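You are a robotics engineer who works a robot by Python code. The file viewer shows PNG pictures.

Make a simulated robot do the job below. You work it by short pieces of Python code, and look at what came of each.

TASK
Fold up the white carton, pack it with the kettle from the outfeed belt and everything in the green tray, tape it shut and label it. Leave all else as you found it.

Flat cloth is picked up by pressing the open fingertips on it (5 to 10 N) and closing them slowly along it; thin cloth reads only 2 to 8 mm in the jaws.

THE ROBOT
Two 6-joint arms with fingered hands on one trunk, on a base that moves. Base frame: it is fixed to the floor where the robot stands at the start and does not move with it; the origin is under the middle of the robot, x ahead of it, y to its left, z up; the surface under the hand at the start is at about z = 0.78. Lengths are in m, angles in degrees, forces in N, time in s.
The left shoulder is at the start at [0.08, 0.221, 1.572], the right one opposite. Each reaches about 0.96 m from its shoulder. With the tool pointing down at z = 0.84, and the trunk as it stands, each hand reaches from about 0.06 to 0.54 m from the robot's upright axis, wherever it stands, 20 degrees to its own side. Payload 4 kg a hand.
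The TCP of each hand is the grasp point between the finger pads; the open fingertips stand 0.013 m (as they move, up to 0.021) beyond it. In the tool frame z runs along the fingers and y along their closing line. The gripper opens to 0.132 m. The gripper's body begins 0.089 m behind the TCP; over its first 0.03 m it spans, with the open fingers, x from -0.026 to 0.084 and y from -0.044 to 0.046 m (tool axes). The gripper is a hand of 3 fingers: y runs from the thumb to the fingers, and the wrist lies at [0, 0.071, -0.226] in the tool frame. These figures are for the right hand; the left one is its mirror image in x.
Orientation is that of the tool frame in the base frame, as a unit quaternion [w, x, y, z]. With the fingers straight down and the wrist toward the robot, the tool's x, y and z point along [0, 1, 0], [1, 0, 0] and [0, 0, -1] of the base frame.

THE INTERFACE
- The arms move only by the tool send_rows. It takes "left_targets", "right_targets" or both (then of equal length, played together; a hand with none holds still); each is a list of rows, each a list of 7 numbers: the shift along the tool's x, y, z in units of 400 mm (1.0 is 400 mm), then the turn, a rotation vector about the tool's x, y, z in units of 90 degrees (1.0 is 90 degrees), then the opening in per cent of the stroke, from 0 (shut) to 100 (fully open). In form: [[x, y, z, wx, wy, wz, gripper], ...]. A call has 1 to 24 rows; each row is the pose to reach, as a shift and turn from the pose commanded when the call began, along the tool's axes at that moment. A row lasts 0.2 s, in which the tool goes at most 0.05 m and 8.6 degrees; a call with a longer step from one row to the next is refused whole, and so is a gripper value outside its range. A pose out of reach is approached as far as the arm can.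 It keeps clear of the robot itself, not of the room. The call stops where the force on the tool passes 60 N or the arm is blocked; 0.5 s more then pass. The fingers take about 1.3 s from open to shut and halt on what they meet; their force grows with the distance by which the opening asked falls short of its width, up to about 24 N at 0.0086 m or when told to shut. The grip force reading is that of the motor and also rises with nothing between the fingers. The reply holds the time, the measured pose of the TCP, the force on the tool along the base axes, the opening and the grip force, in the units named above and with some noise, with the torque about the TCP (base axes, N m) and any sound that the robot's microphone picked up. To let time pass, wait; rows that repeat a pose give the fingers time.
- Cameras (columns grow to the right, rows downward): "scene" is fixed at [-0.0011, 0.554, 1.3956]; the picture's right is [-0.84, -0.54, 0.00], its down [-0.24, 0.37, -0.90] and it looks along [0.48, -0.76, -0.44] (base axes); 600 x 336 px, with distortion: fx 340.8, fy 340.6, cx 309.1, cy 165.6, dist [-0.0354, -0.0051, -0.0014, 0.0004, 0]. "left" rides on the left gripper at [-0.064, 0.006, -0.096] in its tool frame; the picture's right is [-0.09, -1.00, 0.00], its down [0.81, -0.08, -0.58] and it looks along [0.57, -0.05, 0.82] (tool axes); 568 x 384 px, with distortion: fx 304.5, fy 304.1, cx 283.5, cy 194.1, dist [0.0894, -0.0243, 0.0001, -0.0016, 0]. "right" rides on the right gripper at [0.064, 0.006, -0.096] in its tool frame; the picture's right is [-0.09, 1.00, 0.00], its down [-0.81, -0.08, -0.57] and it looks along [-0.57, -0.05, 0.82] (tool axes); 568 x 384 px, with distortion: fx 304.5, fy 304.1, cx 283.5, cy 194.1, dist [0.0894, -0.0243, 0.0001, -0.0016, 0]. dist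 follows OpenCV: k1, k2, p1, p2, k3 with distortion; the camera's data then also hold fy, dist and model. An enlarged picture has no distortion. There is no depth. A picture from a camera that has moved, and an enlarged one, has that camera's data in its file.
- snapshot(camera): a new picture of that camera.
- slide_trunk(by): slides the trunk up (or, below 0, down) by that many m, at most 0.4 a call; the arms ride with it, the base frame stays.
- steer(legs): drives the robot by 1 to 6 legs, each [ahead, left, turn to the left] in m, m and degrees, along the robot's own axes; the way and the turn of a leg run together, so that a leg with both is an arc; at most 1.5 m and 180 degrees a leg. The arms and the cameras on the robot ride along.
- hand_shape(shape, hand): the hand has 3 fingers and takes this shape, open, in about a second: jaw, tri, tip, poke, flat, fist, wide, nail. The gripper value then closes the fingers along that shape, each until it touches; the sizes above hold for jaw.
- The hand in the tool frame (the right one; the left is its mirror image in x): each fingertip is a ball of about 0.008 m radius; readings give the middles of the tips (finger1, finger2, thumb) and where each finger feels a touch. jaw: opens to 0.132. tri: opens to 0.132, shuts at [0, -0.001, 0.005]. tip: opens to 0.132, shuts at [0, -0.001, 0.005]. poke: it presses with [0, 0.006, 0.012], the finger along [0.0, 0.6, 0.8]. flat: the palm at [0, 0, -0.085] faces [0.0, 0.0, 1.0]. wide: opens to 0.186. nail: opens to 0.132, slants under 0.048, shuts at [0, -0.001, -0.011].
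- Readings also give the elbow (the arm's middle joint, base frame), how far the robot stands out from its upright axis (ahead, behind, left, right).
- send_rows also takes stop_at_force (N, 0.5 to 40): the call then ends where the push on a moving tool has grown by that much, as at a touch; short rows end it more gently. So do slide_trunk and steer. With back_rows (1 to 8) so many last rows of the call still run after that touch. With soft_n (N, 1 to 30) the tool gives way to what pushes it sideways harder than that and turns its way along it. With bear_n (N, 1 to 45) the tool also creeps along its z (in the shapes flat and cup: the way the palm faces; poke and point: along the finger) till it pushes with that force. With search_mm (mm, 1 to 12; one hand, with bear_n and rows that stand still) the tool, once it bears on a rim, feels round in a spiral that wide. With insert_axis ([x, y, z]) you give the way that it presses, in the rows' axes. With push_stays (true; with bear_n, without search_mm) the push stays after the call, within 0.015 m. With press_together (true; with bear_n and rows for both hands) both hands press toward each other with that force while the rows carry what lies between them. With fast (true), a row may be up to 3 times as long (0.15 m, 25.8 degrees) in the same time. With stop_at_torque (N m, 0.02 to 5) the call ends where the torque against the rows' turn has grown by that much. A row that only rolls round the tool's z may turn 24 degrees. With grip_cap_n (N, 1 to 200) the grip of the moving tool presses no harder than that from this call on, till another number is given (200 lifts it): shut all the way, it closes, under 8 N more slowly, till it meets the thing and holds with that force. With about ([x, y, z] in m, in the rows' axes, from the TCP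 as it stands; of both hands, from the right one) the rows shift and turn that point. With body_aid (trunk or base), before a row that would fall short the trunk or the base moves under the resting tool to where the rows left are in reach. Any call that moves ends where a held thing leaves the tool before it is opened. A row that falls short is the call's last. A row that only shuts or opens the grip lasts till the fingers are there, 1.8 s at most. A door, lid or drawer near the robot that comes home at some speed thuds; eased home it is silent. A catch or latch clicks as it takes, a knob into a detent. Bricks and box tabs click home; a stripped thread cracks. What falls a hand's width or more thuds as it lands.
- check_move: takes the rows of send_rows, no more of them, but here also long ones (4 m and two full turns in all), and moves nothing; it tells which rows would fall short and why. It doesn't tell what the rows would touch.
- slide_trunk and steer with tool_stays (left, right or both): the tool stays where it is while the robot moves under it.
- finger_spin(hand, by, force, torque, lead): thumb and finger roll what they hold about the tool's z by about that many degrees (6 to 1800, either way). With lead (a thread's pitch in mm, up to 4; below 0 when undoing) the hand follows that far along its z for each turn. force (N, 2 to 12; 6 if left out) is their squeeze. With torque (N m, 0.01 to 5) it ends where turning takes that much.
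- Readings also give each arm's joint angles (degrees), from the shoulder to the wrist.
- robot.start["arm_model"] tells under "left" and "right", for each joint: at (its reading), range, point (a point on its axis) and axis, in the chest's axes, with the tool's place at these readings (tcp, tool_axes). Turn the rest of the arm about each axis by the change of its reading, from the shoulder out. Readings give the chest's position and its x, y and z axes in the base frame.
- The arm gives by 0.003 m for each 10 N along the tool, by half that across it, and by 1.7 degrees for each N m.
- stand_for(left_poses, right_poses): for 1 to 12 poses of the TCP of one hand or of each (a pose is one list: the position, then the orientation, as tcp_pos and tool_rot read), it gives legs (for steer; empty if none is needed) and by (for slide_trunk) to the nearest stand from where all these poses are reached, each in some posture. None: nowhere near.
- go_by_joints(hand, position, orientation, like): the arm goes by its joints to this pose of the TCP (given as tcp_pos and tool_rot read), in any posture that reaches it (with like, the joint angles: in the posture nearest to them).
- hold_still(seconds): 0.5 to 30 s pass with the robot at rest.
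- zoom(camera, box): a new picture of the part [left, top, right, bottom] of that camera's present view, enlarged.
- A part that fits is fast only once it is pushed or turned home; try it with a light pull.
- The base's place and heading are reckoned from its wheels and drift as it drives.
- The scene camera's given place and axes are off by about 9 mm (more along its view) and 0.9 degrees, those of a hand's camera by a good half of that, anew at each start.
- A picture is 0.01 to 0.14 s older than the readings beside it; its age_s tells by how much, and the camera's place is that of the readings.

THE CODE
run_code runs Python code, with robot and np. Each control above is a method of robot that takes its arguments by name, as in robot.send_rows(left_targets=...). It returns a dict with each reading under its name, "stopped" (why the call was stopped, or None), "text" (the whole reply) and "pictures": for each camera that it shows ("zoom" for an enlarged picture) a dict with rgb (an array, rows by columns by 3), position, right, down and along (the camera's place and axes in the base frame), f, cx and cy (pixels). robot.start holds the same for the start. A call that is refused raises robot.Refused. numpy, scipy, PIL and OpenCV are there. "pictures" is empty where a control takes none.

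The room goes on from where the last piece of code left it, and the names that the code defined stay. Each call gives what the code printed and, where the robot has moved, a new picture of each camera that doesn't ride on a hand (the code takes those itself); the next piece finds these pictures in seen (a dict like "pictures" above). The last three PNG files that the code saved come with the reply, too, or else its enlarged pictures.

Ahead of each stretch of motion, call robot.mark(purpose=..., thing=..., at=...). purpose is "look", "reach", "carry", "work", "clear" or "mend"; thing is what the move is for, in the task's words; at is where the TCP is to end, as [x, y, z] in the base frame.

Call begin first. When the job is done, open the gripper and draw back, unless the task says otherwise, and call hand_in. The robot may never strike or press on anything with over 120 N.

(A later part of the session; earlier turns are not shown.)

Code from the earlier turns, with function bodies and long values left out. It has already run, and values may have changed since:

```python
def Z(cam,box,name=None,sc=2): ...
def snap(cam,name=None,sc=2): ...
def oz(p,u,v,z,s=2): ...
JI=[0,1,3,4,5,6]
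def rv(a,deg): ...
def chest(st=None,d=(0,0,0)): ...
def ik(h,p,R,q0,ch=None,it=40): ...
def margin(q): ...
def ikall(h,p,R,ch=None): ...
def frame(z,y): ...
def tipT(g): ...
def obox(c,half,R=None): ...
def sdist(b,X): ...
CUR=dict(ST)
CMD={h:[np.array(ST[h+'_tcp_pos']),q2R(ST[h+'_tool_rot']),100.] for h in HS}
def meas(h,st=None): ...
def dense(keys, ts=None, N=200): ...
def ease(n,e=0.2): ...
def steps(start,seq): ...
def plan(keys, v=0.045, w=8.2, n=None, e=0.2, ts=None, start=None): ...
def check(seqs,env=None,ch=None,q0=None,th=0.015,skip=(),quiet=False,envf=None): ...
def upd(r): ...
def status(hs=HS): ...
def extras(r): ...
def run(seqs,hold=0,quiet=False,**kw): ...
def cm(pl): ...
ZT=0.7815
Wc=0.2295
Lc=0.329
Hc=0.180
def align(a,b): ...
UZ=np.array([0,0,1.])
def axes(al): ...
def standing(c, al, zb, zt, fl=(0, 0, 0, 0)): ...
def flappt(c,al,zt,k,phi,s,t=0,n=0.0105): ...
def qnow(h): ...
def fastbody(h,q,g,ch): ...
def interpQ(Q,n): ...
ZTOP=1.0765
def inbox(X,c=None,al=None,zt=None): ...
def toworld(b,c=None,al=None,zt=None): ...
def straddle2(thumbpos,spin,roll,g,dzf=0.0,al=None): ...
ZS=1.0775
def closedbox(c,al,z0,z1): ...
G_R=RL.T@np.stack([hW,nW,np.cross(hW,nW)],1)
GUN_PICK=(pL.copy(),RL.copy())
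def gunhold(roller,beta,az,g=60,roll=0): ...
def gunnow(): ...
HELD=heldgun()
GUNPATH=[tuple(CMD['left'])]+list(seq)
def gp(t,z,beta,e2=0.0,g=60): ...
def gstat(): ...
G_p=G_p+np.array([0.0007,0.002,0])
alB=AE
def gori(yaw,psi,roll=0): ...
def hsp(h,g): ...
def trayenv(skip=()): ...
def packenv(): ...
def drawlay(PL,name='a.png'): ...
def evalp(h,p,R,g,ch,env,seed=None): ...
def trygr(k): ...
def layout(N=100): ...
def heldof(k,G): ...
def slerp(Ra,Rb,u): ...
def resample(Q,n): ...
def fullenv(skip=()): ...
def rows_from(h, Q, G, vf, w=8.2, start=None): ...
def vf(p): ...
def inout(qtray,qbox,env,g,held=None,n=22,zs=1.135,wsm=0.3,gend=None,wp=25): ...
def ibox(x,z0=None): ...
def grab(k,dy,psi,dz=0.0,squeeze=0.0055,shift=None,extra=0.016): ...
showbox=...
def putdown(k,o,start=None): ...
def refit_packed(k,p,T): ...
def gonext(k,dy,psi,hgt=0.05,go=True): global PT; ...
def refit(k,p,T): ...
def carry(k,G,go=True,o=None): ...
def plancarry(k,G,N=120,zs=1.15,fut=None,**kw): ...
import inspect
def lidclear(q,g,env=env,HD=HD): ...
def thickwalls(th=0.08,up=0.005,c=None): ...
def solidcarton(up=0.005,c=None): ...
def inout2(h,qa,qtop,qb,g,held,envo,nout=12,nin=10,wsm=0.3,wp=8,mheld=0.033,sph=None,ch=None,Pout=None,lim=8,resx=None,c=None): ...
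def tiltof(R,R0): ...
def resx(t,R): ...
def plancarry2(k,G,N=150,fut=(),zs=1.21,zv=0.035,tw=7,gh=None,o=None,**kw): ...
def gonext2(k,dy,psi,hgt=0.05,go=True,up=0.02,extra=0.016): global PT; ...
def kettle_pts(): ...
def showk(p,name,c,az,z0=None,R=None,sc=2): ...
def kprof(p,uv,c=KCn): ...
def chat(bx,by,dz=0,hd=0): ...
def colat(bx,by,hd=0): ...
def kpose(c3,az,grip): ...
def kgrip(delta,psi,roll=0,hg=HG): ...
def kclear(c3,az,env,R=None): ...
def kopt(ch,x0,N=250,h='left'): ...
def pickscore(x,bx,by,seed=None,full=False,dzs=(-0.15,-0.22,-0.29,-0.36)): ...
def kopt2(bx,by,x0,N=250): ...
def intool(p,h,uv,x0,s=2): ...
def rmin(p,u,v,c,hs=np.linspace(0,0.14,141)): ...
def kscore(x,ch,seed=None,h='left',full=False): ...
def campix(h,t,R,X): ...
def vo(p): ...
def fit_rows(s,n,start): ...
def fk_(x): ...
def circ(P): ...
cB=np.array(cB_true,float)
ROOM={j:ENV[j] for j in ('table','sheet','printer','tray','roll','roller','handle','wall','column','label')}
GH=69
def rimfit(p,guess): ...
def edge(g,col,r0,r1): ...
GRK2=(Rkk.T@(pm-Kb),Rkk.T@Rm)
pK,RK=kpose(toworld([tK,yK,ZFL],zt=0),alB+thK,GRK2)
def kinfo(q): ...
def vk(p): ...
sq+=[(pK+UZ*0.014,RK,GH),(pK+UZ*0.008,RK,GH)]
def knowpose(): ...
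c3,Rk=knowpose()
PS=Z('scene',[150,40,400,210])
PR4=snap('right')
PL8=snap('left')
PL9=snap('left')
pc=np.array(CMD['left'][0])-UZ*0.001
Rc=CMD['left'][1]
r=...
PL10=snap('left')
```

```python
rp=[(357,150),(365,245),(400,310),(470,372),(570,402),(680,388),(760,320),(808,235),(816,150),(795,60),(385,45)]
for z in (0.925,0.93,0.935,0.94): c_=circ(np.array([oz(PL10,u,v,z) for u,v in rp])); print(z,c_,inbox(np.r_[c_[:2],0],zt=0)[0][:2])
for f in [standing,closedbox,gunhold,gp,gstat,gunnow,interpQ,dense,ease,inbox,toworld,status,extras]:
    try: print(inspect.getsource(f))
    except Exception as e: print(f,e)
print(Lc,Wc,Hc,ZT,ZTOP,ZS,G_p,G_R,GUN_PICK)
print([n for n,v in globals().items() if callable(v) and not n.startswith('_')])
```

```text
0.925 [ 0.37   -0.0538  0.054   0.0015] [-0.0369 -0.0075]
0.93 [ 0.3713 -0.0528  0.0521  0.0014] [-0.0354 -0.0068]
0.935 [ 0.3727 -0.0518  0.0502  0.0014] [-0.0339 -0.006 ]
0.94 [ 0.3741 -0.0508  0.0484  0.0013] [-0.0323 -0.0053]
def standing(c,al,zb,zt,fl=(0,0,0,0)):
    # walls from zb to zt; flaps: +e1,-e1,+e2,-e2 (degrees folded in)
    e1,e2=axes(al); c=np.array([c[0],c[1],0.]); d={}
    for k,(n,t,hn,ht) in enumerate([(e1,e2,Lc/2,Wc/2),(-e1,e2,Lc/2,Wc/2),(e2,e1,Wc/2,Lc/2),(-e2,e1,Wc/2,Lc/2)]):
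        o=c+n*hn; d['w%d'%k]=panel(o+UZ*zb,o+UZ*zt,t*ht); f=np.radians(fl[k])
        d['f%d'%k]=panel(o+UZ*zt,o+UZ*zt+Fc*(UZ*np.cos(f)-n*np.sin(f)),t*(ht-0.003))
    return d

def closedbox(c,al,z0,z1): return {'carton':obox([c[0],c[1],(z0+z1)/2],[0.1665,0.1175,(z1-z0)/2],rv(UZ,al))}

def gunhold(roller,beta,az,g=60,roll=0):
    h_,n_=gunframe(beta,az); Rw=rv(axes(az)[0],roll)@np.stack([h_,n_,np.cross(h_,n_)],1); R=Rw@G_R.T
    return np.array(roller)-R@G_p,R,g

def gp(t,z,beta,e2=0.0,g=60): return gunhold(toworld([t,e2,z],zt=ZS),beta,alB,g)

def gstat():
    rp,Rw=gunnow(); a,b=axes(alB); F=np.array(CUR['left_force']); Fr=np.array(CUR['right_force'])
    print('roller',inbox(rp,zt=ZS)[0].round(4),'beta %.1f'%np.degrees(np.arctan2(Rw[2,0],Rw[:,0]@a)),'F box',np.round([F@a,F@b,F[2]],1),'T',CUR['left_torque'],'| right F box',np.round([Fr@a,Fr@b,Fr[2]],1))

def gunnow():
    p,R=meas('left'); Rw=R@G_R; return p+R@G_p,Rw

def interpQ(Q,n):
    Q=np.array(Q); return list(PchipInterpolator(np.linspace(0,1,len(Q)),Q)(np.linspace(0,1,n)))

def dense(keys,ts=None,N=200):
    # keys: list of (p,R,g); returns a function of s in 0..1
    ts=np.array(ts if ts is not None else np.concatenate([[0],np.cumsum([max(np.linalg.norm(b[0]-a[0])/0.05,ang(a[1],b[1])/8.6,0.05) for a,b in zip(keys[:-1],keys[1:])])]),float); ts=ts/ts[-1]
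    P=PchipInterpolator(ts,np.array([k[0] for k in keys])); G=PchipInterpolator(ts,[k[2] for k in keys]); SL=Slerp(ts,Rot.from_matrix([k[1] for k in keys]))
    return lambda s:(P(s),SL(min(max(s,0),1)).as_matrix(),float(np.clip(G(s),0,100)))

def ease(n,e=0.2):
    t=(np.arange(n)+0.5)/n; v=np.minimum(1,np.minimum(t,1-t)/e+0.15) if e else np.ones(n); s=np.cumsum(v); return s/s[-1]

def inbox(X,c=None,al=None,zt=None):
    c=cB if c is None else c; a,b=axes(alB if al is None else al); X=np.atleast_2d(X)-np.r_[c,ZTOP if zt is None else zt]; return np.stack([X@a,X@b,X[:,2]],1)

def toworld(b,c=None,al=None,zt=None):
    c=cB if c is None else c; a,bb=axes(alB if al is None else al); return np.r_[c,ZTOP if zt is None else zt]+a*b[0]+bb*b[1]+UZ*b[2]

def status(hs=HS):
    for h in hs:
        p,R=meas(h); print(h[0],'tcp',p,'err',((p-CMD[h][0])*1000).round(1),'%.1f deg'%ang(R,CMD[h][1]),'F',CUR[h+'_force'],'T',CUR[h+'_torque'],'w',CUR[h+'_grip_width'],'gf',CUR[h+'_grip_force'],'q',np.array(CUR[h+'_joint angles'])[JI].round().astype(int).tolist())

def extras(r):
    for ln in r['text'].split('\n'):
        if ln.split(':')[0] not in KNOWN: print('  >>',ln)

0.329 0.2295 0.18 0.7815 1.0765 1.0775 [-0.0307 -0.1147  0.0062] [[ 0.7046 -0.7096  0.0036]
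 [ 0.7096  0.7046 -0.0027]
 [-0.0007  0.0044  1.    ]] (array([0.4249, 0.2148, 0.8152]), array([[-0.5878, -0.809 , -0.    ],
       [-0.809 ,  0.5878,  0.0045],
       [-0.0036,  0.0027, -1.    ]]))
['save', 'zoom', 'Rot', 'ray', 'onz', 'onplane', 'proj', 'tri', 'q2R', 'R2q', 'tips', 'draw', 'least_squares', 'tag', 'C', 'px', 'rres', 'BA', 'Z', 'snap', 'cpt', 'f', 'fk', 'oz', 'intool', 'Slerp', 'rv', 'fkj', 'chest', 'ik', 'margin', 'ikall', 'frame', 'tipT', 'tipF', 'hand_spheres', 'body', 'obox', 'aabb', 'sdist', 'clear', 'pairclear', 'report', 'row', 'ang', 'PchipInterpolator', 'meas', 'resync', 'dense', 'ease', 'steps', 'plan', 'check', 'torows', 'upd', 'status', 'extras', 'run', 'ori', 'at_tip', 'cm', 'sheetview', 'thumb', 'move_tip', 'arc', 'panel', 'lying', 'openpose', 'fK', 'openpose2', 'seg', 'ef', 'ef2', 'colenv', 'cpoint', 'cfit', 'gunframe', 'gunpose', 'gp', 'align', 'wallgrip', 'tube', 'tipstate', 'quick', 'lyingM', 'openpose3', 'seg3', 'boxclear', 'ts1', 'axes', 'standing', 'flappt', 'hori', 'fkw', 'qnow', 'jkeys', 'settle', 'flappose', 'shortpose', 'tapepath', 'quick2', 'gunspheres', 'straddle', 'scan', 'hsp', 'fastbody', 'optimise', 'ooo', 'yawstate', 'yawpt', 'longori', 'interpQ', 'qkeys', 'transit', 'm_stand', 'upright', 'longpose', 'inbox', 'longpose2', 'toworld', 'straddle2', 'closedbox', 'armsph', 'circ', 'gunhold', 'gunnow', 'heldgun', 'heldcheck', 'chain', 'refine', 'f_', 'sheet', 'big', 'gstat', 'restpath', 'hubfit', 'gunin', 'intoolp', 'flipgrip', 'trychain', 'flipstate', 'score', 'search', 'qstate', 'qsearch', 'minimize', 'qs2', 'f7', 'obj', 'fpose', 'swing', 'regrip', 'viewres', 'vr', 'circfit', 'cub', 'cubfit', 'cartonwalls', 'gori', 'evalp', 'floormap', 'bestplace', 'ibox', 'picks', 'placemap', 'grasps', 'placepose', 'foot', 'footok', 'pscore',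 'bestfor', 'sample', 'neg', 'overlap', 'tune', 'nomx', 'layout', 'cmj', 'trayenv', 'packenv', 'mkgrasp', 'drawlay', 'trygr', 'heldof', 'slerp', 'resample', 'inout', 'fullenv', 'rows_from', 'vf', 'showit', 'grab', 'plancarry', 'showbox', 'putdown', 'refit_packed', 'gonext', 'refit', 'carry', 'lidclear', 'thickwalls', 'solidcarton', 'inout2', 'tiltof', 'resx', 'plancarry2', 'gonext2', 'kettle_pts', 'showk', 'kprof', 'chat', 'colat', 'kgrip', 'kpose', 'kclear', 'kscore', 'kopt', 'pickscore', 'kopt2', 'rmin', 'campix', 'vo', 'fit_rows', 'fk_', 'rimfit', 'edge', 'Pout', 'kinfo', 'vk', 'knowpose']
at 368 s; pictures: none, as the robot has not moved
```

```python
ZC=0.9635; ch=chest(CUR); a_,b_=axes(alB)
CONT={'kettle':obox(toworld([-0.037,-0.007,0.8635],zt=0),[0.07,0.07,0.0725],rv(UZ,alB)),'spout':obox(toworld([0.05,0.061,0.915],zt=0),[0.03,0.012,0.03],rv(UZ,alB+38)),'LID':packenv()['KETTLE LID']}
def cenv(fl,skip=()): return {j:b for j,b in {**standing(cB,alB,ZT,ZC,fl),**CONT,**ROOM}.items() if j not in skip}
GW=88; Gm=124
Xs,rs,ns=hsp('left',Gm); TIPS=Xs[ns=='tip']; print(TIPS); tT=TIPS[0]; tF=TIPS[1:].mean(0)
def fp(k,phi,s,t=0,n=0.0125): return flappt(cB,alB,ZC,k,phi,s,t,n)
def tipres(tip,X,w=1500,extra=None):
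    return lambda t,R:np.r_[(t+R@tip-X)*w,extra(t,R) if extra else []]
def ypref(az,w=6): 
    v=axes(alB+az)[1]; return lambda t,R:[R[:,1]@v*w]
def info(h,q,g,env,sph=None):
    t,R,A,r,n=fastbody(h,q,g,chest(CUR)); D={j:(sdist(b,A)-r) for j,b in env.items()}; nt=n!='tip'
    j=min(D,key=lambda j:D[j][nt].min()); j2=min(D,key=lambda j:D[j][~nt].min()); i=np.where(nt)[0][D[j][nt].argmin()]
    s='%s q %s az %.0f ypitch %.0f psi %.0f | %s %s %.3f | tip %s %.3f'%(inbox(t,zt=ZC)[0].round(3),q[JI].round().astype(int).tolist(),np.degrees(np.arctan2(R[1,1],R[0,1]))-alB,np.degrees(np.arcsin(R[2,1])),np.degrees(np.arcsin(R[2,0])),j,n[i],D[j][i],j2,D[j2][~nt].min())
    if sph is not None: s+=' | arm %.3f'%(np.linalg.norm(A[:,None]-sph[0][None],axis=-1)-r[:,None]-sph[1][None]).min()
    return s
# straddle of the short flaps: scan
for az in (0,12,24):
  for psi in (0,10,20,-10):
    R_=gori(alB+az,psi); R_=align(R_@(tF-tT),(R_@(tF-tT))*np.array([1,1,0]))@R_; p_=fp(1,91,0.08,0.02 if az else 0.04)-R_@tT; q,e=ik('left',p_,R_,np.array([-30,10,0,95,20,-100,50.]),ch)
    print(az,psi,info('left',q,Gm,cenv((91,91,0,65))))
```

```text
[[ 0.     -0.0908 -0.0065]
 [ 0.012   0.0898 -0.0055]
 [-0.012   0.0898 -0.0055]]
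0 0 [0.007 0.04  0.005] q [-27, 9, 85, 28, -124, 47] az -0 ypitch 0 psi 0 | f1 thumb 0.016 | tip f0 0.003
0 10 [0.007 0.041 0.005] q [-31, 13, 79, 23, -127, 53] az -0 ypitch 0 psi 10 | f0 fing 0.015 | tip f0 0.001
0 20 [0.007 0.042 0.005] q [-34, 17, 71, 19, -129, 58] az -0 ypitch 0 psi 20 | f3 fing 0.011 | tip f0 -0.001
0 -10 [0.007 0.039 0.005] q [-23, 6, 88, 33, -121, 40] az -0 ypitch 0 psi -10 | f0 fing 0.015 | tip f0 0.001
12 0 [0.005 0.039 0.005] q [-26, 7, 87, 33, -119, 58] az 12 ypitch 0 psi 0 | f1 thumb 0.016 | tip f0 0.003
12 10 [0.004 0.04  0.005] q [-29, 12, 80, 30, -122, 64] az 12 ypitch 0 psi 10 | f0 fing 0.015 | tip f0 0.001
12 20 [0.004 0.041 0.005] q [-32, 17, 72, 26, -125, 70] az 12 ypitch 0 psi 20 | f3 thumb 0.008 | tip f0 -0.001
12 -10 [0.005 0.038 0.005] q [-22, 3, 92, 37, -115, 51] az 12 ypitch 0 psi -10 | f0 fing 0.015 | tip f0 0.001
24 0 [-0.001  0.057  0.005] q [-23, 3, 92, 36, -115, 67] az 24 ypitch 0 psi -0 | f2 fing 0.003 | tip f2 0.001
24 10 [-0.002  0.058  0.005] q [-26, 8, 85, 34, -119, 74] az 24 ypitch 0 psi 10 | f2 fing 0.006 | tip f2 0.001
24 20 [-0.002  0.059  0.005] q [-28, 14, 76, 32, -122, 79] az 24 ypitch 0 psi 20 | f2 fing 0.008 | tip f0 -0.001
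24 -10 [-0.001  0.056  0.005] q [-20, -2, 97, 39, -110, 59] az 24 ypitch 0 psi -10 | f2 fing 0.001 | tip f0 0.001
at 368 s; pictures: none, as the robot has not moved
```

```python
Xs,rs,ns=hsp('right',Gm); TIPS=Xs[ns=='tip']; tT=TIPS[0]; tF=TIPS[1:].mean(0)
def rori(az,psi,pitch):
    # az: azimuth of tool y in the carton's frame; pitch>0: the fingers' side is higher; psi>0: tool x is raised
    y=axes(alB+az)[0]; R=frame([0,0,-1],y); R=rv(R[:,1],-psi)@R if (rv(R[:,1],-10)@R)[2,0]>0 else rv(R[:,1],psi)@R
    x=np.cross(y,UZ); return rv(x,pitch)@R
qs0=np.array([-20,5,0,100,-10,-80,-150.])
for az,psi in ((180,12),(170,12),(160,10),(170,0)):
    print('az',az,'psi',psi)
    eT=-0.04-0.09*np.sin(np.radians(180-az))*1.0; eF=eT+0.18*np.sin(np.radians(180-az))
    for nm,k_,phi,tip,e_,pit,fl in (('far0',0,0,tT,eT,0,(0,0,0,0)),('far100',0,100,tT,eT,8,(100,0,0,0)),('near0',1,0,tF,eF,0,(64,0,0,0)),('near0',1,0,tF,eF,-10,(64,0,0,0)),('near55',1,55,tF,eF,-12,(64,55,0,0)),('hold',1,91,tF,eF,0,(91,91,60,0))):
        R_=rori(az,psi,pit); p_=fp(k_,phi,0.085,e_)-R_@tip; q,e=ik('right',p_,R_,qs0,ch); env=cenv(fl,['f%d'%k_] if phi==0 else [])
        print('  ',nm,round(e,3),info('right',q,Gm,env))
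```

```text
az 180 psi 12
   far0 0.0 [ 0.086 -0.041  0.079] q [-30, 2, 104, -23, -72, -164] az -180 ypitch -0 psi 12 | f3 fing 0.055 | tip f3 0.053
   far100 0.0 [-0.012 -0.041  0.004] q [-34, -8, 104, -22, -71, -159] az -180 ypitch 8 psi 12 | f3 cam 0.008 | tip f0 0.003
   near0 0.0 [-0.087 -0.041  0.08 ] q [-45, -22, 127, -31, -77, -151] az -180 ypitch -0 psi 12 | f3 fing 0.056 | tip f3 0.055
   near0 0.0 [-0.088 -0.041  0.095] q [-51, -27, 130, -40, -72, -141] az -180 ypitch -10 psi 12 | f3 fing 0.056 | tip f3 0.056
   near55 0.0 [-0.013 -0.041  0.072] q [-41, -18, 120, -37, -63, -147] az -180 ypitch -12 psi 12 | f1 fing 0.010 | tip f1 0.001
   hold 0.0 [ 0.011 -0.041  0.006] q [-35, -9, 104, -27, -63, -154] az -180 ypitch -0 psi 12 | f3 cam 0.009 | tip f1 0.001
az 170 psi 12
   far0 0.0 [ 0.087 -0.041  0.079] q [-31, 4, 102, -29, -76, -154] az 170 ypitch -0 psi 12 | f3 thumb 0.053 | tip f3 0.052
   far100 0.0 [-0.011 -0.041  0.004] q [-34, -6, 102, -26, -75, -149] az 170 ypitch 8 psi 12 | f3 cam 0.007 | tip f0 0.003
   near0 0.0 [-0.089 -0.041  0.08 ] q [-46, -20, 125, -35, -83, -142] az 170 ypitch -0 psi 12 | f3 thumb 0.052 | tip f3 0.050
   near0 0.0 [-0.089 -0.041  0.095] q [-53, -24, 128, -45, -80, -133] az -190 ypitch -10 psi 12 | f3 thumb 0.055 | tip f3 0.050
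   near55 0.0 [-0.015 -0.041  0.072] q [-44, -15, 118, -44, -71, -137] az 170 ypitch -12 psi 12 | f1 fing 0.008 | tip f1 -0.000
   hold 0.0 [ 0.009 -0.041  0.006] q [-36, -7, 103, -33, -69, -144] az -190 ypitch -0 psi 12 | f2 fing 0.011 | tip f1 0.001
az 160 psi 10
   far0 0.0 [ 0.091 -0.041  0.079] q [-31, 6, 100, -32, -80, -145] az 160 ypitch -0 psi 10 | f3 thumb 0.039 | tip f3 0.037
   far100 0.0 [-0.007 -0.041  0.004] q [-33, -5, 101, -28, -79, -140] az 160 ypitch 8 psi 10 | f3 cam 0.004 | tip f0 0.003
   near0 0.0 [-0.093 -0.041  0.08 ] q [-46, -19, 125, -37, -88, -133] az 160 ypitch -0 psi 10 | f3 thumb 0.038 | tip f3 0.034
   near0 0.0 [-0.093 -0.041  0.095] q [-53, -22, 127, -48, -87, -125] az 160 ypitch -10 psi 10 | f3 thumb 0.042 | tip f3 0.035
   near55 0.0 [-0.019 -0.041  0.072] q [-45, -14, 117, -47, -78, -129] az 160 ypitch -12 psi 10 | f1 fing 0.008 | tip f1 -0.001
   hold 0.0 [ 0.005 -0.041  0.006] q [-36, -7, 102, -35, -74, -134] az 160 ypitch 0 psi 10 | f2 fing 0.002 | tip f1 0.001
az 170 psi 0
   far0 0.0 [ 0.087 -0.04   0.078] q [-25, 1, 106, -17, -71, -155] az 170 ypitch 0 psi -0 | f3 thumb 0.049 | tip f3 0.052
   far100 0.0 [-0.011 -0.04   0.004] q [-28, -10, 107, -15, -69, -151] az 170 ypitch 8 psi -0 | f3 cam -0.016 | tip f0 0.003
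   near0 0.0 [-0.089 -0.04   0.079] q [-37, -24, 130, -24, -73, -142] az -190 ypitch -0 psi -0 | f3 thumb 0.049 | tip f3 0.050
   near0 0.0 [-0.089 -0.04   0.095] q [-45, -29, 133, -35, -67, -132] az -190 ypitch -10 psi -0 | f3 thumb 0.052 | tip f3 0.050
   near55 0.0 [-0.014 -0.04   0.072] q [-36, -20, 122, -32, -60, -139] az -190 ypitch -12 psi -0 | f1 fing 0.011 | tip f1 0.002
   hold 0.0 [ 0.009 -0.04   0.005] q [-29, -11, 107, -21, -61, -147] az 170 ypitch -0 psi -0 | f3 cam -0.013 | tip f1 0.003
at 368 s; pictures: none, as the robot has not moved
```

```python
ZS=0.9645
print([ (np.round(inbox(s[0])[0],3).tolist()) for s in (GUNPATH['left'] if isinstance(GUNPATH,dict) else GUNPATH)][-3:] if len(GUNPATH) and len((GUNPATH['left'] if isinstance(GUNPATH,dict) else GUNPATH)[0])==3 else type(GUNPATH))
qg=ik('left',*GUN_PICK,np.array([7,-8,0,78,38,-45,116.]),ch)[0]; print('pick',qg[JI].round())
envC={**ROOM,**closedbox(cB,alB,ZT,ZS)}; envC0={j:b for j,b in envC.items() if j not in('roll','roller','handle')}
for dz in (0,-0.06,-0.113):
    ch_=chest(CUR,(0,0,dz)); print('dz',dz); q=None
    for t_,z_,be in ((-0.18,-0.06,79),(-0.18,0.0,79),(-0.16,0.01,70),(-0.08,0.01,50),(0,0.01,45),(0.15,0.01,43),(0.195,-0.022,43),(0.1885,-0.064,43),(0.1885,-0.064,75)):
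        p_,R_,_=gp(t_,z_,be)
        S=ikall('left',p_,R_,ch_)
        if not S: print('  ',t_,z_,be,'unreach'); continue
        out=[]
        for q in S:
            t,R,A,r,n=fastbody('left',q,80,ch_); D={j:(sdist(b,A)-r).min() for j,b in envC0.items()}; j=min(D,key=D.get); out.append((q[JI].round().astype(int).tolist(),round(float(margin(q))),j,round(float(D[j]),3)))
        print('  ',t_,z_,be,out)
```

```text
[[-0.221, -0.016, 0.083], [-0.221, -0.017, 0.071], [-0.221, -0.017, 0.057]]
pick [  8.  -8.  78.  39. -45. 114.]
dz 0
   -0.18 -0.06 79 [([-66, -40, 104, -56, -11, 20], 26, 'carton', 0.009), ([-66, -40, 104, 124, 11, -160], 12, 'carton', 0.009)]
   -0.18 0.0 79 [([-66, -45, 116, -33, -17, -4], 21, 'carton', 0.056), ([-66, -45, 116, 147, 17, 176], -4, 'carton', 0.055)]
   -0.16 0.01 70 [([-38, -42, 119, 38, -30, -79], 24, 'carton', 0.063), ([-38, -42, 119, -142, 30, 101], 22, 'carton', 0.063)]
   -0.08 0.01 50 [([-9, -24, 111, 49, -71, -83], 36, 'column', 0.055), ([-9, -24, 111, -131, 71, 97], 33, 'column', 0.055)]
   0 0.01 45 [([-4, -10, 100, 49, -80, -81], 35, 'carton', 0.055), ([-3, -10, 100, -131, 80, 99], 33, 'carton', 0.055)]
   0.15 0.01 43 [([1, 15, 71, 50, -82, -86], 33, 'carton', 0.056), ([1, 15, 71, -130, 82, 94], 33, 'carton', 0.056)]
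   0.195 -0.022 43 [([2, 25, 50, 52, -76, -95], 39, 'carton', 0.058), ([2, 25, 50, -128, 76, 85], 36, 'carton', 0.058)]
   0.1885 -0.064 43 [([2, 29, 36, 55, -70, -103], 34, 'carton', 0.037), ([2, 29, 36, -125, 70, 77], 34, 'carton', 0.037)]
   0.1885 -0.064 75 [([0, 8, 66, 59, -54, -122], 50, 'carton', 0.003), ([0, 8, 66, -121, 54, 58], 43, 'carton', 0.003)]
dz -0.06
   -0.18 -0.06 79 [([-66, -45, 116, -33, -17, -4], 21, 'carton', 0.009), ([-66, -45, 116, 147, 17, 176], -4, 'carton', 0.009)]
   -0.18 0.0 79 [([-66, -48, 128, -23, -24, -14], 18, 'carton', 0.056), ([-66, -48, 128, 157, 24, 166], 6, 'carton', 0.055)]
   -0.16 0.01 70 [([-38, -45, 130, 31, -37, -70], 17, 'carton', 0.063), ([-38, -45, 130, -149, 37, 110], 15, 'carton', 0.063)]
   -0.08 0.01 50 [([-9, -24, 122, 46, -77, -75], 25, 'column', 0.054), ([-9, -24, 122, -134, 77, 105], 25, 'column', 0.054)]
   0 0.01 45 [([-3, -10, 110, 49, -86, -74], 29, 'carton', 0.055), ([-3, -10, 110, -131, 86, 106], 29, 'carton', 0.055)]
   0.15 0.01 43 [([1, 14, 83, 50, -89, -78], 26, 'carton', 0.056), ([1, 14, 83, -130, 89, 102], 26, 'carton', 0.056)]
   0.195 -0.022 43 [([2, 22, 66, 50, -84, -85], 31, 'carton', 0.058), ([2, 22, 66, -130, 84, 95], 31, 'carton', 0.058)]
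   0.1885 -0.064 43 [([2, 22, 58, 51, -79, -91], 36, 'carton', 0.037), ([2, 22, 58, -129, 79, 89], 35, 'carton', 0.037)]
   0.1885 -0.064 75 [([0, 5, 81, 53, -60, -111], 55, 'carton', 0.003), ([0, 5, 81, -127, 60, 69], 37, 'carton', 0.003)]
dz -0.113
   -0.18 -0.06 79 [([-66, -48, 126, -24, -23, -13], 18, 'carton', 0.009), ([-66, -48, 126, 156, 23, 167], 5, 'carton', 0.009)]
   -0.18 0.0 79 [([-66, -50, 137, -18, -31, -20], 10, 'carton', 0.056), ([-66, -50, 137, 162, 31, 160], 2, 'carton', 0.055)]
   -0.16 0.01 70 [([-38, -46, 140, 26, -45, -64], 7, 'carton', 0.063), ([-38, -46, 140, -154, 45, 116], 7, 'carton', 0.063)]
   -0.08 0.01 50 [([-9, -24, 130, 45, -84, -69], 17, 'column', 0.055), ([-9, -24, 130, -135, 84, 111], 17, 'column', 0.055)]
   0 0.01 45 [([-3, -9, 118, 48, -92, -67], 23, 'carton', 0.055), ([-3, -9, 118, -132, 92, 113], 23, 'carton', 0.055)]
   0.15 0.01 43 [([1, 14, 91, 50, -94, -71], 21, 'carton', 0.056), ([1, 14, 91, -130, 94, 109], 21, 'carton', 0.056)]
   0.195 -0.022 43 [([2, 21, 76, 50, -89, -78], 26, 'carton', 0.058), ([2, 21, 76, -130, 89, 102], 26, 'carton', 0.058)]
   0.1885 -0.064 43 [([2, 20, 70, 50, -85, -83], 30, 'carton', 0.037), ([2, 20, 70, -130, 85, 97], 30, 'carton', 0.037)]
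   0.1885 -0.064 75 [([0, 4, 91, 50, -66, -103], 49, 'carton', 0.003), ([0, 4, 91, -130, 66, 77], 34, 'carton', 0.003)]
at 368 s; pictures: none, as the robot has not moved
```

```python
def gunclear(qr,gr,poses):
    t,R,A,r,n=fastbody('right',qr,gr,ch); out=[]; q=np.array([-66,-45,0,116,-33,-17,-4.])
    for t_,z_,be in poses:
        p_,R_,_=gp(t_,z_,be); X=p_+HELD[0]@R_.T; d=(np.linalg.norm(X[:,None]-A[None],axis=-1)-HELD[1][:,None]-r[None]).min()
        q=ikall('left',p_,R_,ch)[0]; _,_,A2,r2,_=fastbody('left',q,80,ch); d2=(np.linalg.norm(A2[:,None]-A[None],axis=-1)-r2[:,None]-r[None]).min(); out.append((round(float(d),3),round(float(d2),3)))
    return out
GP=[(-0.18,0,79),(-0.14,0.01,65),(-0.11,0.01,58),(-0.08,0.01,55)]
for tt in (0.10,0.125):
  for spin,roll in ((57,-51),(57,-35),(50,-40),(62,-40),(57,-20)):
    p_,R_,g_=straddle2(toworld([tt,-0.03,0.0115],zt=ZS),spin,roll,62); q,e=ik('right',p_,R_,np.array([-10,10,0,90,-20,-60,-130.]),ch)
    print(tt,spin,roll,round(e,3),info('right',q,62,envC),gunclear(q,62,GP))
```

```text
0.1 57 -51 0.0 [ 0.057 -0.006  0.02 ] q [-12, -16, 101, 18, -30, -135] az 147 ypitch 6 psi -50 | carton thumb 0.012 | tip carton 0.004 [(0.058, 0.075), (0.038, 0.074), (0.029, 0.052), (0.027, 0.04)]
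0.1 57 -35 0.0 [ 0.057 -0.005  0.02 ] q [-19, -13, 105, -6, -45, -122] az 147 ypitch 4 psi -34 | carton thumb 0.016 | tip carton 0.004 [(0.038, 0.062), (0.002, 0.049), (0.004, 0.025), (0.002, 0.011)]
0.1 50 -40 0.0 [ 0.06 -0.    0.02] q [-21, -15, 105, -13, -41, -107] az 140 ypitch 5 psi -39 | carton thumb 0.015 | tip carton 0.003 [(0.033, 0.06), (-0.008, 0.04), (-0.01, 0.009), (-0.013, 0.003)]
0.1 62 -40 0.0 [ 0.055 -0.009  0.02 ] q [-14, -13, 104, 9, -41, -136] az 152 ypitch 5 psi -39 | carton thumb 0.015 | tip carton 0.004 [(0.056, 0.07), (0.029, 0.067), (0.027, 0.048), (0.023, 0.037)]
0.1 57 -20 0.0 [ 0.058 -0.004  0.019] q [-26, -8, 104, -20, -60, -119] az 147 ypitch 3 psi -20 | carton thumb 0.018 | tip carton 0.004 [(0.012, 0.044), (-0.024, 0.027), (-0.039, 0.015), (-0.013, -0.004)]
0.125 57 -51 0.0 [ 0.082 -0.006  0.02 ] q [-11, -13, 98, 18, -30, -135] az 147 ypitch 6 psi -50 | carton thumb 0.012 | tip carton 0.004 [(0.056, 0.072), (0.045, 0.075), (0.032, 0.06), (0.029, 0.05)]
0.125 57 -35 0.0 [ 0.082 -0.005  0.02 ] q [-18, -9, 102, -5, -46, -123] az 147 ypitch 4 psi -34 | carton thumb 0.016 | tip carton 0.004 [(0.041, 0.059), (0.012, 0.051), (-0.002, 0.041), (0.006, 0.018)]
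0.125 50 -40 0.0 [ 0.085 -0.     0.02 ] q [-20, -11, 102, -12, -42, -108] az 140 ypitch 5 psi -39 | carton thumb 0.015 | tip carton 0.004 [(0.036, 0.056), (0.002, 0.043), (-0.007, 0.024), (-0.009, 0.004)]
0.125 62 -40 0.0 [ 0.08  -0.009  0.02 ] q [-13, -10, 100, 10, -41, -136] az 152 ypitch 5 psi -39 | carton thumb 0.015 | tip carton 0.004 [(0.054, 0.068), (0.037, 0.068), (0.025, 0.061), (0.026, 0.042)]
0.125 57 -20 0.0 [ 0.083 -0.004  0.019] q [-25, -4, 101, -19, -60, -120] az 147 ypitch 3 psi -20 | carton thumb 0.018 | tip carton 0.004 [(0.018, 0.046), (-0.008, 0.029), (-0.046, 0.019), (-0.026, 0.014)]
at 368 s; pictures: none, as the robot has not moved
```

```python
def rtip(tip,X,R,g): return (np.array(X)-R@tip,R,g)
def lowF(R): return min(TIPS[1:],key=lambda x:(R@x)[2])
AZ=172; PSI=14; eT=-0.053; eF=eT+0.18*np.sin(np.radians(180-AZ))
def lori(az,pitch,psi=0): return rori(az,psi,pitch)
tl=-0.08
Rl=lori(105,-5)
p0,R0,_=CMD['left']
kl=[(toworld([-0.040,-0.002,0.075],zt=ZC),lori(110,0),100),(toworld([-0.040,0.02,0.135],zt=ZC),lori(108,0),100),(toworld([-0.06,0.11,0.16],zt=ZC),lori(106,-3),100),
    rtip(tipT(100),fp(2,0,0.138,tl,0.02),Rl,100),rtip(tipT(100),fp(2,0,0.092,tl,0.022),Rl,100)]
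sl=plan({'left':kl},v=0.045,e=0.15,start={'left':(p0,R0,100)})['left']
kr=[rtip(tT,toworld([0.19,-0.16,0.165],zt=ZC),rori(165,0,0),GW),rtip(tT,fp(0,0,0.15,eT-0.02,0.028),rori(170,8,0),GW),rtip(tT,fp(0,0,0.112,eT,0.024),rori(AZ,PSI,0),GW)]
sr=plan({'right':kr},v=0.04,e=0.2,start={'right':(CMD['right'][0],CMD['right'][1],100)})['right']
arcF=[rtip(tT,fp(0,ph,s_,eT,n_),rori(AZ,PSI,pt),GW) for ph,s_,n_,pt in ((4,0.094,0.018,0),(14,0.088,0.0135,0),(26,0.086,0.0125,0),(38,0.085,0.0125,0),(50,0.085,0.0125,2),(62,0.085,0.0125,4),(74,0.085,0.0125,6),(85,0.085,0.0125,8),(94,0.085,0.0125,9),(100,0.085,0.0125,10))]
print(len(sl),len(sr),steps(sr[-1],arcF))
def model(seq,h): return [(p,R,g*1.41 if h=='right' else g) for p,R,g in seq]
d=len(sl)-len(sr)+1; SR=[(CMD['right'][0],CMD['right'][1],100)]*max(0,d)+sr+arcF; SL=sl+[sl[-1]]*(len(SR)-len(sl))
def trace(h,seq,q,flf=None,other=None,every=1,gs=1.0):
    for i,(p,R,g) in enumerate(seq):
        q,e=ik(h,p,R,q,chest(CUR))
        if i%every==0 or i==len(seq)-1: print(i,info(h,q,g*gs,cenv(flf(i)) if flf else cenv((0,0,0,0)),other),'' if e<1e-3 else 'UNREACH')
    return q
ql=trace('left',sl,qnow('left'),every=2)
phis=[0]*len(sr)+[4,14,26,38,50,62,74,85,94,100]
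qr=trace('right',sr+arcF,qnow('right'),lambda i:(phis[i],0,0,0),gs=1.41)
check({'left':SL,'right':model(SR,'right')},env=ROOM,th=0.03); print(len(SR))
```

```text
12 12 (np.float64(0.02113951573953013), np.float64(2.0000000000000027))
0 [-0.043 -0.008  0.029] q [-41, -8, 108, 11, -64, 161] az 112 ypitch 2 psi -1 | f3 thumb 0.030 | tip f3 0.028 
2 [-0.04   0.003  0.098] q [-38, -8, 120, 15, -74, 158] az 109 ypitch 0 psi -0 | f2 fing 0.032 | tip f2 0.028 
4 [-0.043  0.039  0.146] q [-33, -10, 130, 19, -83, 155] az 107 ypitch -1 psi 0 | f2 fing 0.034 | tip f2 0.017 
6 [-0.06   0.111  0.16 ] q [-21, -20, 140, 28, -86, 144] az 106 ypitch -3 psi 0 | f2 fing 0.071 | tip f2 0.064 
8 [-0.091  0.187  0.149] q [-2, -32, 145, 38, -89, 125] az 105 ypitch -4 psi 0 | column arm 0.036 | tip f2 0.027 
10 [-0.099  0.209  0.108] q [6, -36, 139, 42, -87, 113] az 105 ypitch -5 psi -0 | column arm 0.010 | tip f2 0.012 
11 [-0.099  0.209  0.089] q [6, -36, 136, 42, -84, 111] az 105 ypitch -5 psi -0 | column arm 0.009 | tip f2 0.012 
0 [ 0.076 -0.22   0.172] q [20, 5, 113, 29, -84, -161] az 153 ypitch 11 psi -35 | f1 arm 0.109 | tip f3 0.100 
1 [ 0.08  -0.218  0.172] q [17, 5, 114, 25, -84, -162] az 154 ypitch 9 psi -32 | f1 arm 0.107 | tip f3 0.096 
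2 [ 0.085 -0.211  0.171] q [14, 5, 115, 20, -84, -164] az 156 ypitch 7 psi -26 | f3 fing 0.102 | tip f3 0.087 
3 [ 0.089 -0.201  0.169] q [9, 5, 116, 14, -84, -165] az 157 ypitch 5 psi -21 | f3 fing 0.091 | tip f3 0.077 
4 [ 0.093 -0.187  0.167] q [4, 5, 117, 8, -84, -165] az 159 ypitch 3 psi -15 | f3 fing 0.080 | tip f3 0.065 
5 [ 0.096 -0.17   0.164] q [-1, 5, 117, 1, -83, -166] az 161 ypitch 2 psi -10 | f3 fing 0.068 | tip f3 0.054 
6 [ 0.1   -0.151  0.161] q [-7, 5, 116, -5, -83, -166] az 163 ypitch 1 psi -4 | f3 fing 0.060 | tip f3 0.046 
7 [ 0.103 -0.131  0.158] q [-13, 6, 115, -12, -83, -166] az 166 ypitch -0 psi 1 | f3 fing 0.055 | tip f3 0.040 
8 [ 0.104 -0.092  0.153] q [-20, 7, 113, -17, -83, -163] az 168 ypitch -0 psi 4 | f0 thumb 0.052 | tip f0 0.044 
9 [ 0.103 -0.058  0.143] q [-26, 8, 110, -23, -83, -161] az -190 ypitch -0 psi 8 | f0 thumb 0.043 | tip f0 0.036 
10 [ 0.1   -0.045  0.121] q [-30, 7, 106, -27, -81, -159] az -189 ypitch -0 psi 12 | f0 thumb 0.021 | tip f0 0.019 
11 [ 0.098 -0.042  0.106] q [-31, 7, 103, -29, -79, -159] az -188 ypitch -0 psi 14 | f0 thumb 0.009 | tip f0 0.015 
12 [ 0.086 -0.042  0.089] q [-32, 5, 103, -29, -78, -157] az -188 ypitch -0 psi 14 | f0 thumb -0.003 | tip f0 0.009 
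13 [ 0.066 -0.042  0.082] q [-33, 2, 106, -30, -78, -156] az -188 ypitch -0 psi 14 | f0 thumb -0.006 | tip f0 0.004 
14 [ 0.048 -0.042  0.076] q [-34, -1, 108, -31, -78, -154] az -188 ypitch -0 psi 14 | f0 thumb -0.002 | tip f0 0.003 
15 [ 0.032 -0.042  0.068] q [-35, -3, 109, -31, -77, -153] az -188 ypitch -0 psi 14 | f0 thumb 0.004 | tip f0 0.003 
16 [ 0.017 -0.042  0.061] q [-35, -5, 109, -30, -78, -153] az -188 ypitch 2 psi 14 | f0 thumb 0.008 | tip f0 0.003 
17 [ 0.005 -0.042  0.051] q [-36, -5, 109, -29, -79, -153] az -188 ypitch 4 psi 14 | f0 thumb 0.011 | tip f0 0.003 
18 [-0.004 -0.042  0.039] q [-36, -6, 107, -28, -79, -152] az -188 ypitch 6 psi 14 | f0 thumb 0.014 | tip f0 0.003 
19 [-0.009 -0.042  0.026] q [-35, -6, 105, -27, -78, -152] az -188 ypitch 8 psi 14 | f0 thumb 0.016 | tip f0 0.003 
20 [-0.011 -0.042  0.014] q [-35, -5, 103, -27, -77, -152] az -188 ypitch 9 psi 14 | f3 cam 0.016 | tip f0 0.003 
21 [-0.011 -0.042  0.007] q [-35, -5, 102, -26, -77, -152] az -188 ypitch 10 psi 14 | f3 cam 0.012 | tip f0 0.003 
left 23 rows; margin (np.float64(2.4), 'J4', 8) ikerr 0.0001 dq 11 end [6, -36, 136, 42, -84, 111] {'column': (0.009, 'elbow', 11)}
right 23 rows; margin (np.float64(6.1), 'J7', 7) ikerr 0.0001 dq 7 end [-35, -5, 102, -26, -77, -152] {}
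23
at 368 s; pictures: none, as the robot has not moved
```

```python
tl=-0.012; Rl=lori(88,-3)
kl=[(toworld([-0.032,-0.003,0.075],zt=ZC),lori(108,0),100),(toworld([-0.015,0.015,0.135],zt=ZC),lori(102,0),100),(toworld([0.0,0.11,0.158],zt=ZC),lori(95,-2),100),
    rtip(tipT(100),fp(2,0,0.136,tl,0.02),Rl,100),rtip(tipT(100),fp(2,0,0.094,tl,0.022),Rl,100)]
sl=plan({'left':kl},v=0.045,e=0.15,start={'left':(p0,R0,100)})['left']
kr=[rtip(tT,toworld([0.19,-0.16,0.165],zt=ZC),rori(159,-3,0),GW),rtip(tT,fp(0,0,0.15,eT-0.025,0.028),rori(166,7,0),GW),rtip(tT,fp(0,0,0.112,eT,0.024),rori(AZ,PSI,0),GW)]
sr=plan({'right':kr},v=0.04,e=0.2,start={'right':(CMD['right'][0],CMD['right'][1],100)})['right']
d=len(sl)-len(sr)+1; SR=[(CMD['right'][0],CMD['right'][1],100)]*max(0,d)+sr+arcF; SL=sl+[sl[-1]]*(len(SR)-len(sl))
ql=trace('left',sl,qnow('left'),every=2)
check({'left':SL,'right':model(SR,'right')},env=ROOM,th=0.03); print(len(SR),d)
def pairs(SL,SR,ql,qr,gs=1.41):
    out=[]
    for (p,R,g),(p2,R2,g2) in zip(SL,SR):
        ql=ik('left',p,R,ql,chest(CUR))[0]; qr=ik('right',p2,R2,qr,chest(CUR))[0]; _,_,A,r,n=fastbody('left',ql,g,chest(CUR)); _,_,B,r2,n2=fastbody('right',qr,g2*gs,chest(CUR))
        out.append(round(float((np.linalg.norm(A[:,None]-B[None],axis=-1)-r[:,None]-r2[None]).min()),3))
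    return out
print(pairs(SL,SR,qnow('left'),qnow('right')))
```

```text
0 [-0.042 -0.008  0.028] q [-41, -8, 108, 12, -64, 160] az 111 ypitch 2 psi -1 | f3 thumb 0.030 | tip f3 0.028 
2 [-0.026  0.     0.096] q [-36, -6, 117, 18, -75, 153] az 106 ypitch -0 psi -0 | f2 fing 0.034 | tip f2 0.030 
4 [-0.012  0.031  0.144] q [-29, -5, 124, 25, -87, 146] az 100 ypitch -0 psi 0 | f2 fing 0.034 | tip f2 0.016 
6 [-0.001  0.103  0.158] q [-15, -8, 130, 35, -96, 133] az 95 ypitch -2 psi 0 | f2 fing 0.068 | tip f2 0.061 
8 [-0.005  0.183  0.149] q [1, -12, 132, 44, -105, 117] az 91 ypitch -3 psi 0 | f2 thumb 0.042 | tip f2 0.026 
10 [-0.009  0.212  0.112] q [7, -15, 128, 45, -106, 106] az 88 ypitch -3 psi -0 | f2 thumb 0.020 | tip f2 0.012 
11 [-0.009  0.212  0.094] q [7, -16, 125, 45, -104, 104] az 88 ypitch -3 psi -0 | f2 thumb 0.017 | tip f2 0.012 
left 23 rows; margin (np.float64(6.4), 'J6', 9) ikerr 0.0000 dq 9 end [7, -16, 125, 45, -104, 104] {}
right 23 rows; margin (np.float64(10.7), 'J7', 5) ikerr 0.0001 dq 9 end [-35, -5, 102, -26, -77, -152] {}
23 3
[0.124, 0.122, 0.114, 0.108, 0.116, 0.133, 0.149, 0.164, 0.183, 0.177, 0.15, 0.133, 0.118, 0.108, 0.104, 0.102, 0.101, 0.102, 0.102, 0.102, 0.1, 0.093, 0.089]
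at 368 s; pictures: none, as the robot has not moved
```

```python
robot.mark(purpose='reach',thing='far short flap (right hand) and left long flap (left hand) of the white carton',at=[float(x) for x in sr[-1][0]])
upd(robot.hand_shape(shape='jaw',hand='left')); upd(robot.hand_shape(shape='wide',hand='right')); CMD['left'][2]=100; CMD['right'][2]=100
n1=1+len(sr)
if cm({'left':SL[:n1],'right':SR[:n1]}):
    r=run({'left':SL[:n1],'right':SR[:n1]})
    PR5=snap('right'); showbox(PR5,'a.png'); PL11=snap('left'); showbox(PL11,'b.png')
```

```text
>> stops so far: 1, the hardest at 62 N
t 373.9
l tcp [0.3582 0.1669 1.0742] err [-0.8  0.2 -1.5] 0.2 deg F [0.0, 0.4, 0.8] T [-0.01, 0.0, 0.01] w 0.132 gf 0.1 q [7, -16, 128, 45, -106, 106]
r tcp [ 0.514  -0.0765  1.1086] err [-3.2  0.9  2. ] 0.3 deg F [1.3, -0.3, -0.4] T [-0.04, 0.0, -0.01] w 0.1644 gf 0.2 q [-27, 7, 111, -24, -85, -157]
at 374 s; pictures: scene, a.png, b.png
```

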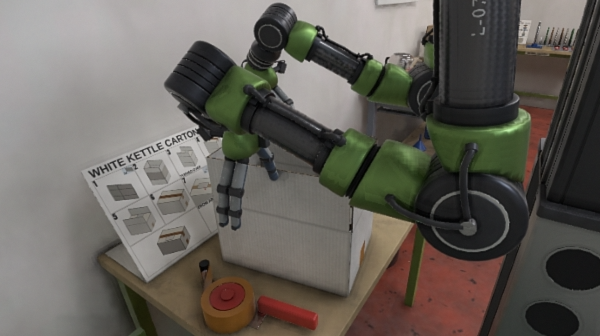

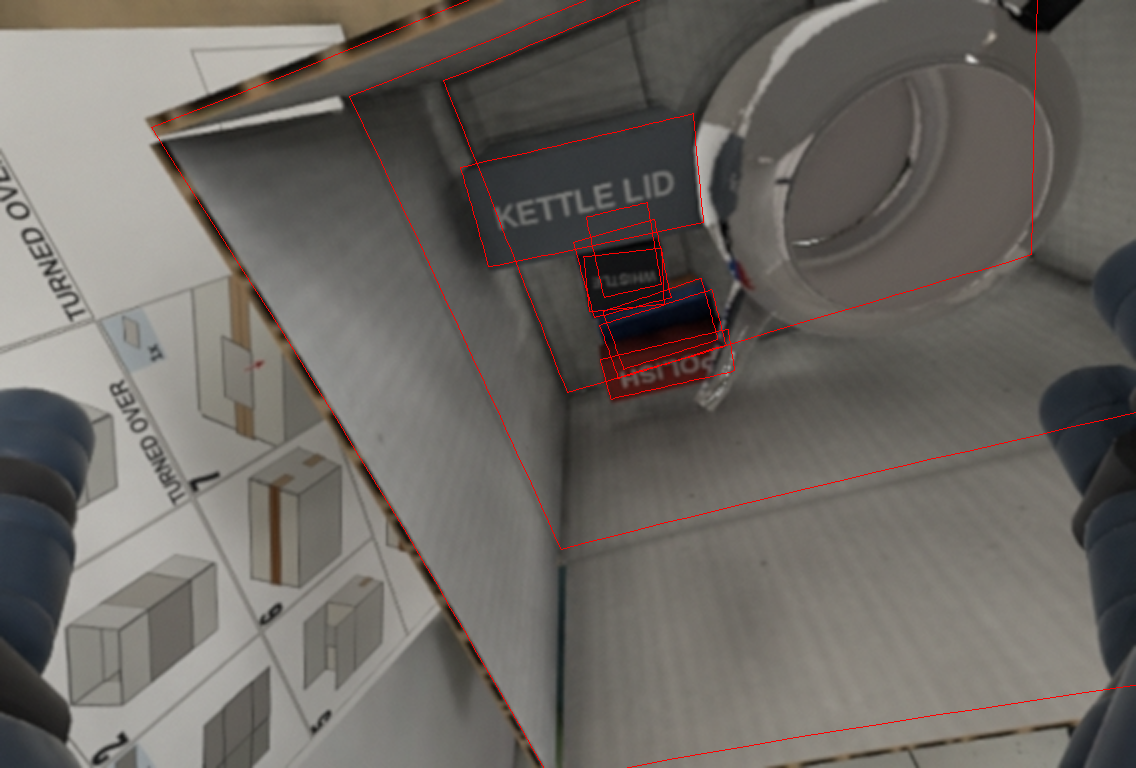

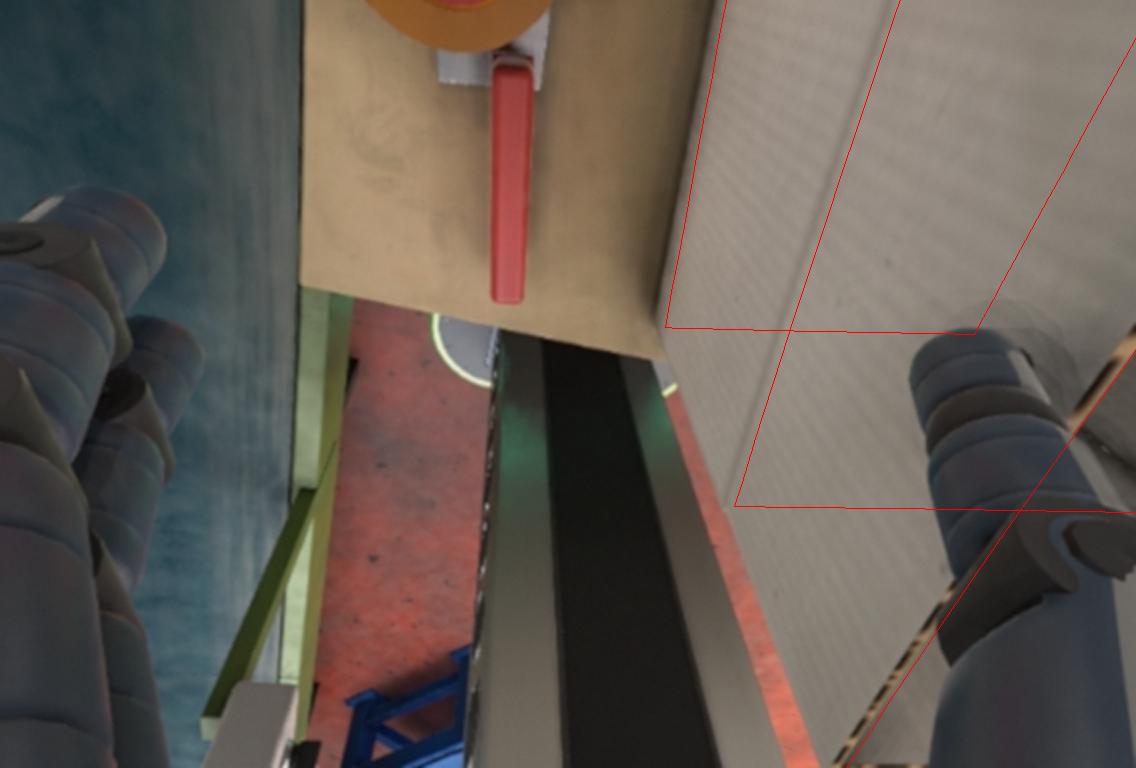

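```python
robot.mark(purpose='work',thing='fold the far short flap of the white carton',at=[float(x) for x in arcF[-1][0]])
r=run({'left':SL[n1:],'right':SR[n1:]})
F=np.array(CUR['right_force']); print(np.round([F@a_,F@b_,F[2]],1))
PR6=snap('right'); showbox(PR6,'a.png')
```

```text
>> right_touch: [-, -, [-0.0035, -0.0938, 0.0006]]
  >> stops so far: 1, the hardest at 62 N
t 376.7
l tcp [0.3582 0.1678 1.0561] err [-0.8  0.8 -1.5] 0.2 deg F [0.2, 0.0, 0.9] T [-0.01, -0.02, -0.01] w 0.132 gf 0.0 q [8, -17, 126, 44, -103, 104]
r tcp [ 0.4024 -0.0822  0.9734] err [1.2 1.1 2.8] 0.9 deg F [1.2, 1.7, 3.5] T [0.0, -0.32, 0.05] w 0.1631 gf 0.1 q [-35, -6, 103, -26, -77, -152]
[1.5 1.5 3.5]
at 377 s; pictures: scene, a.png
```

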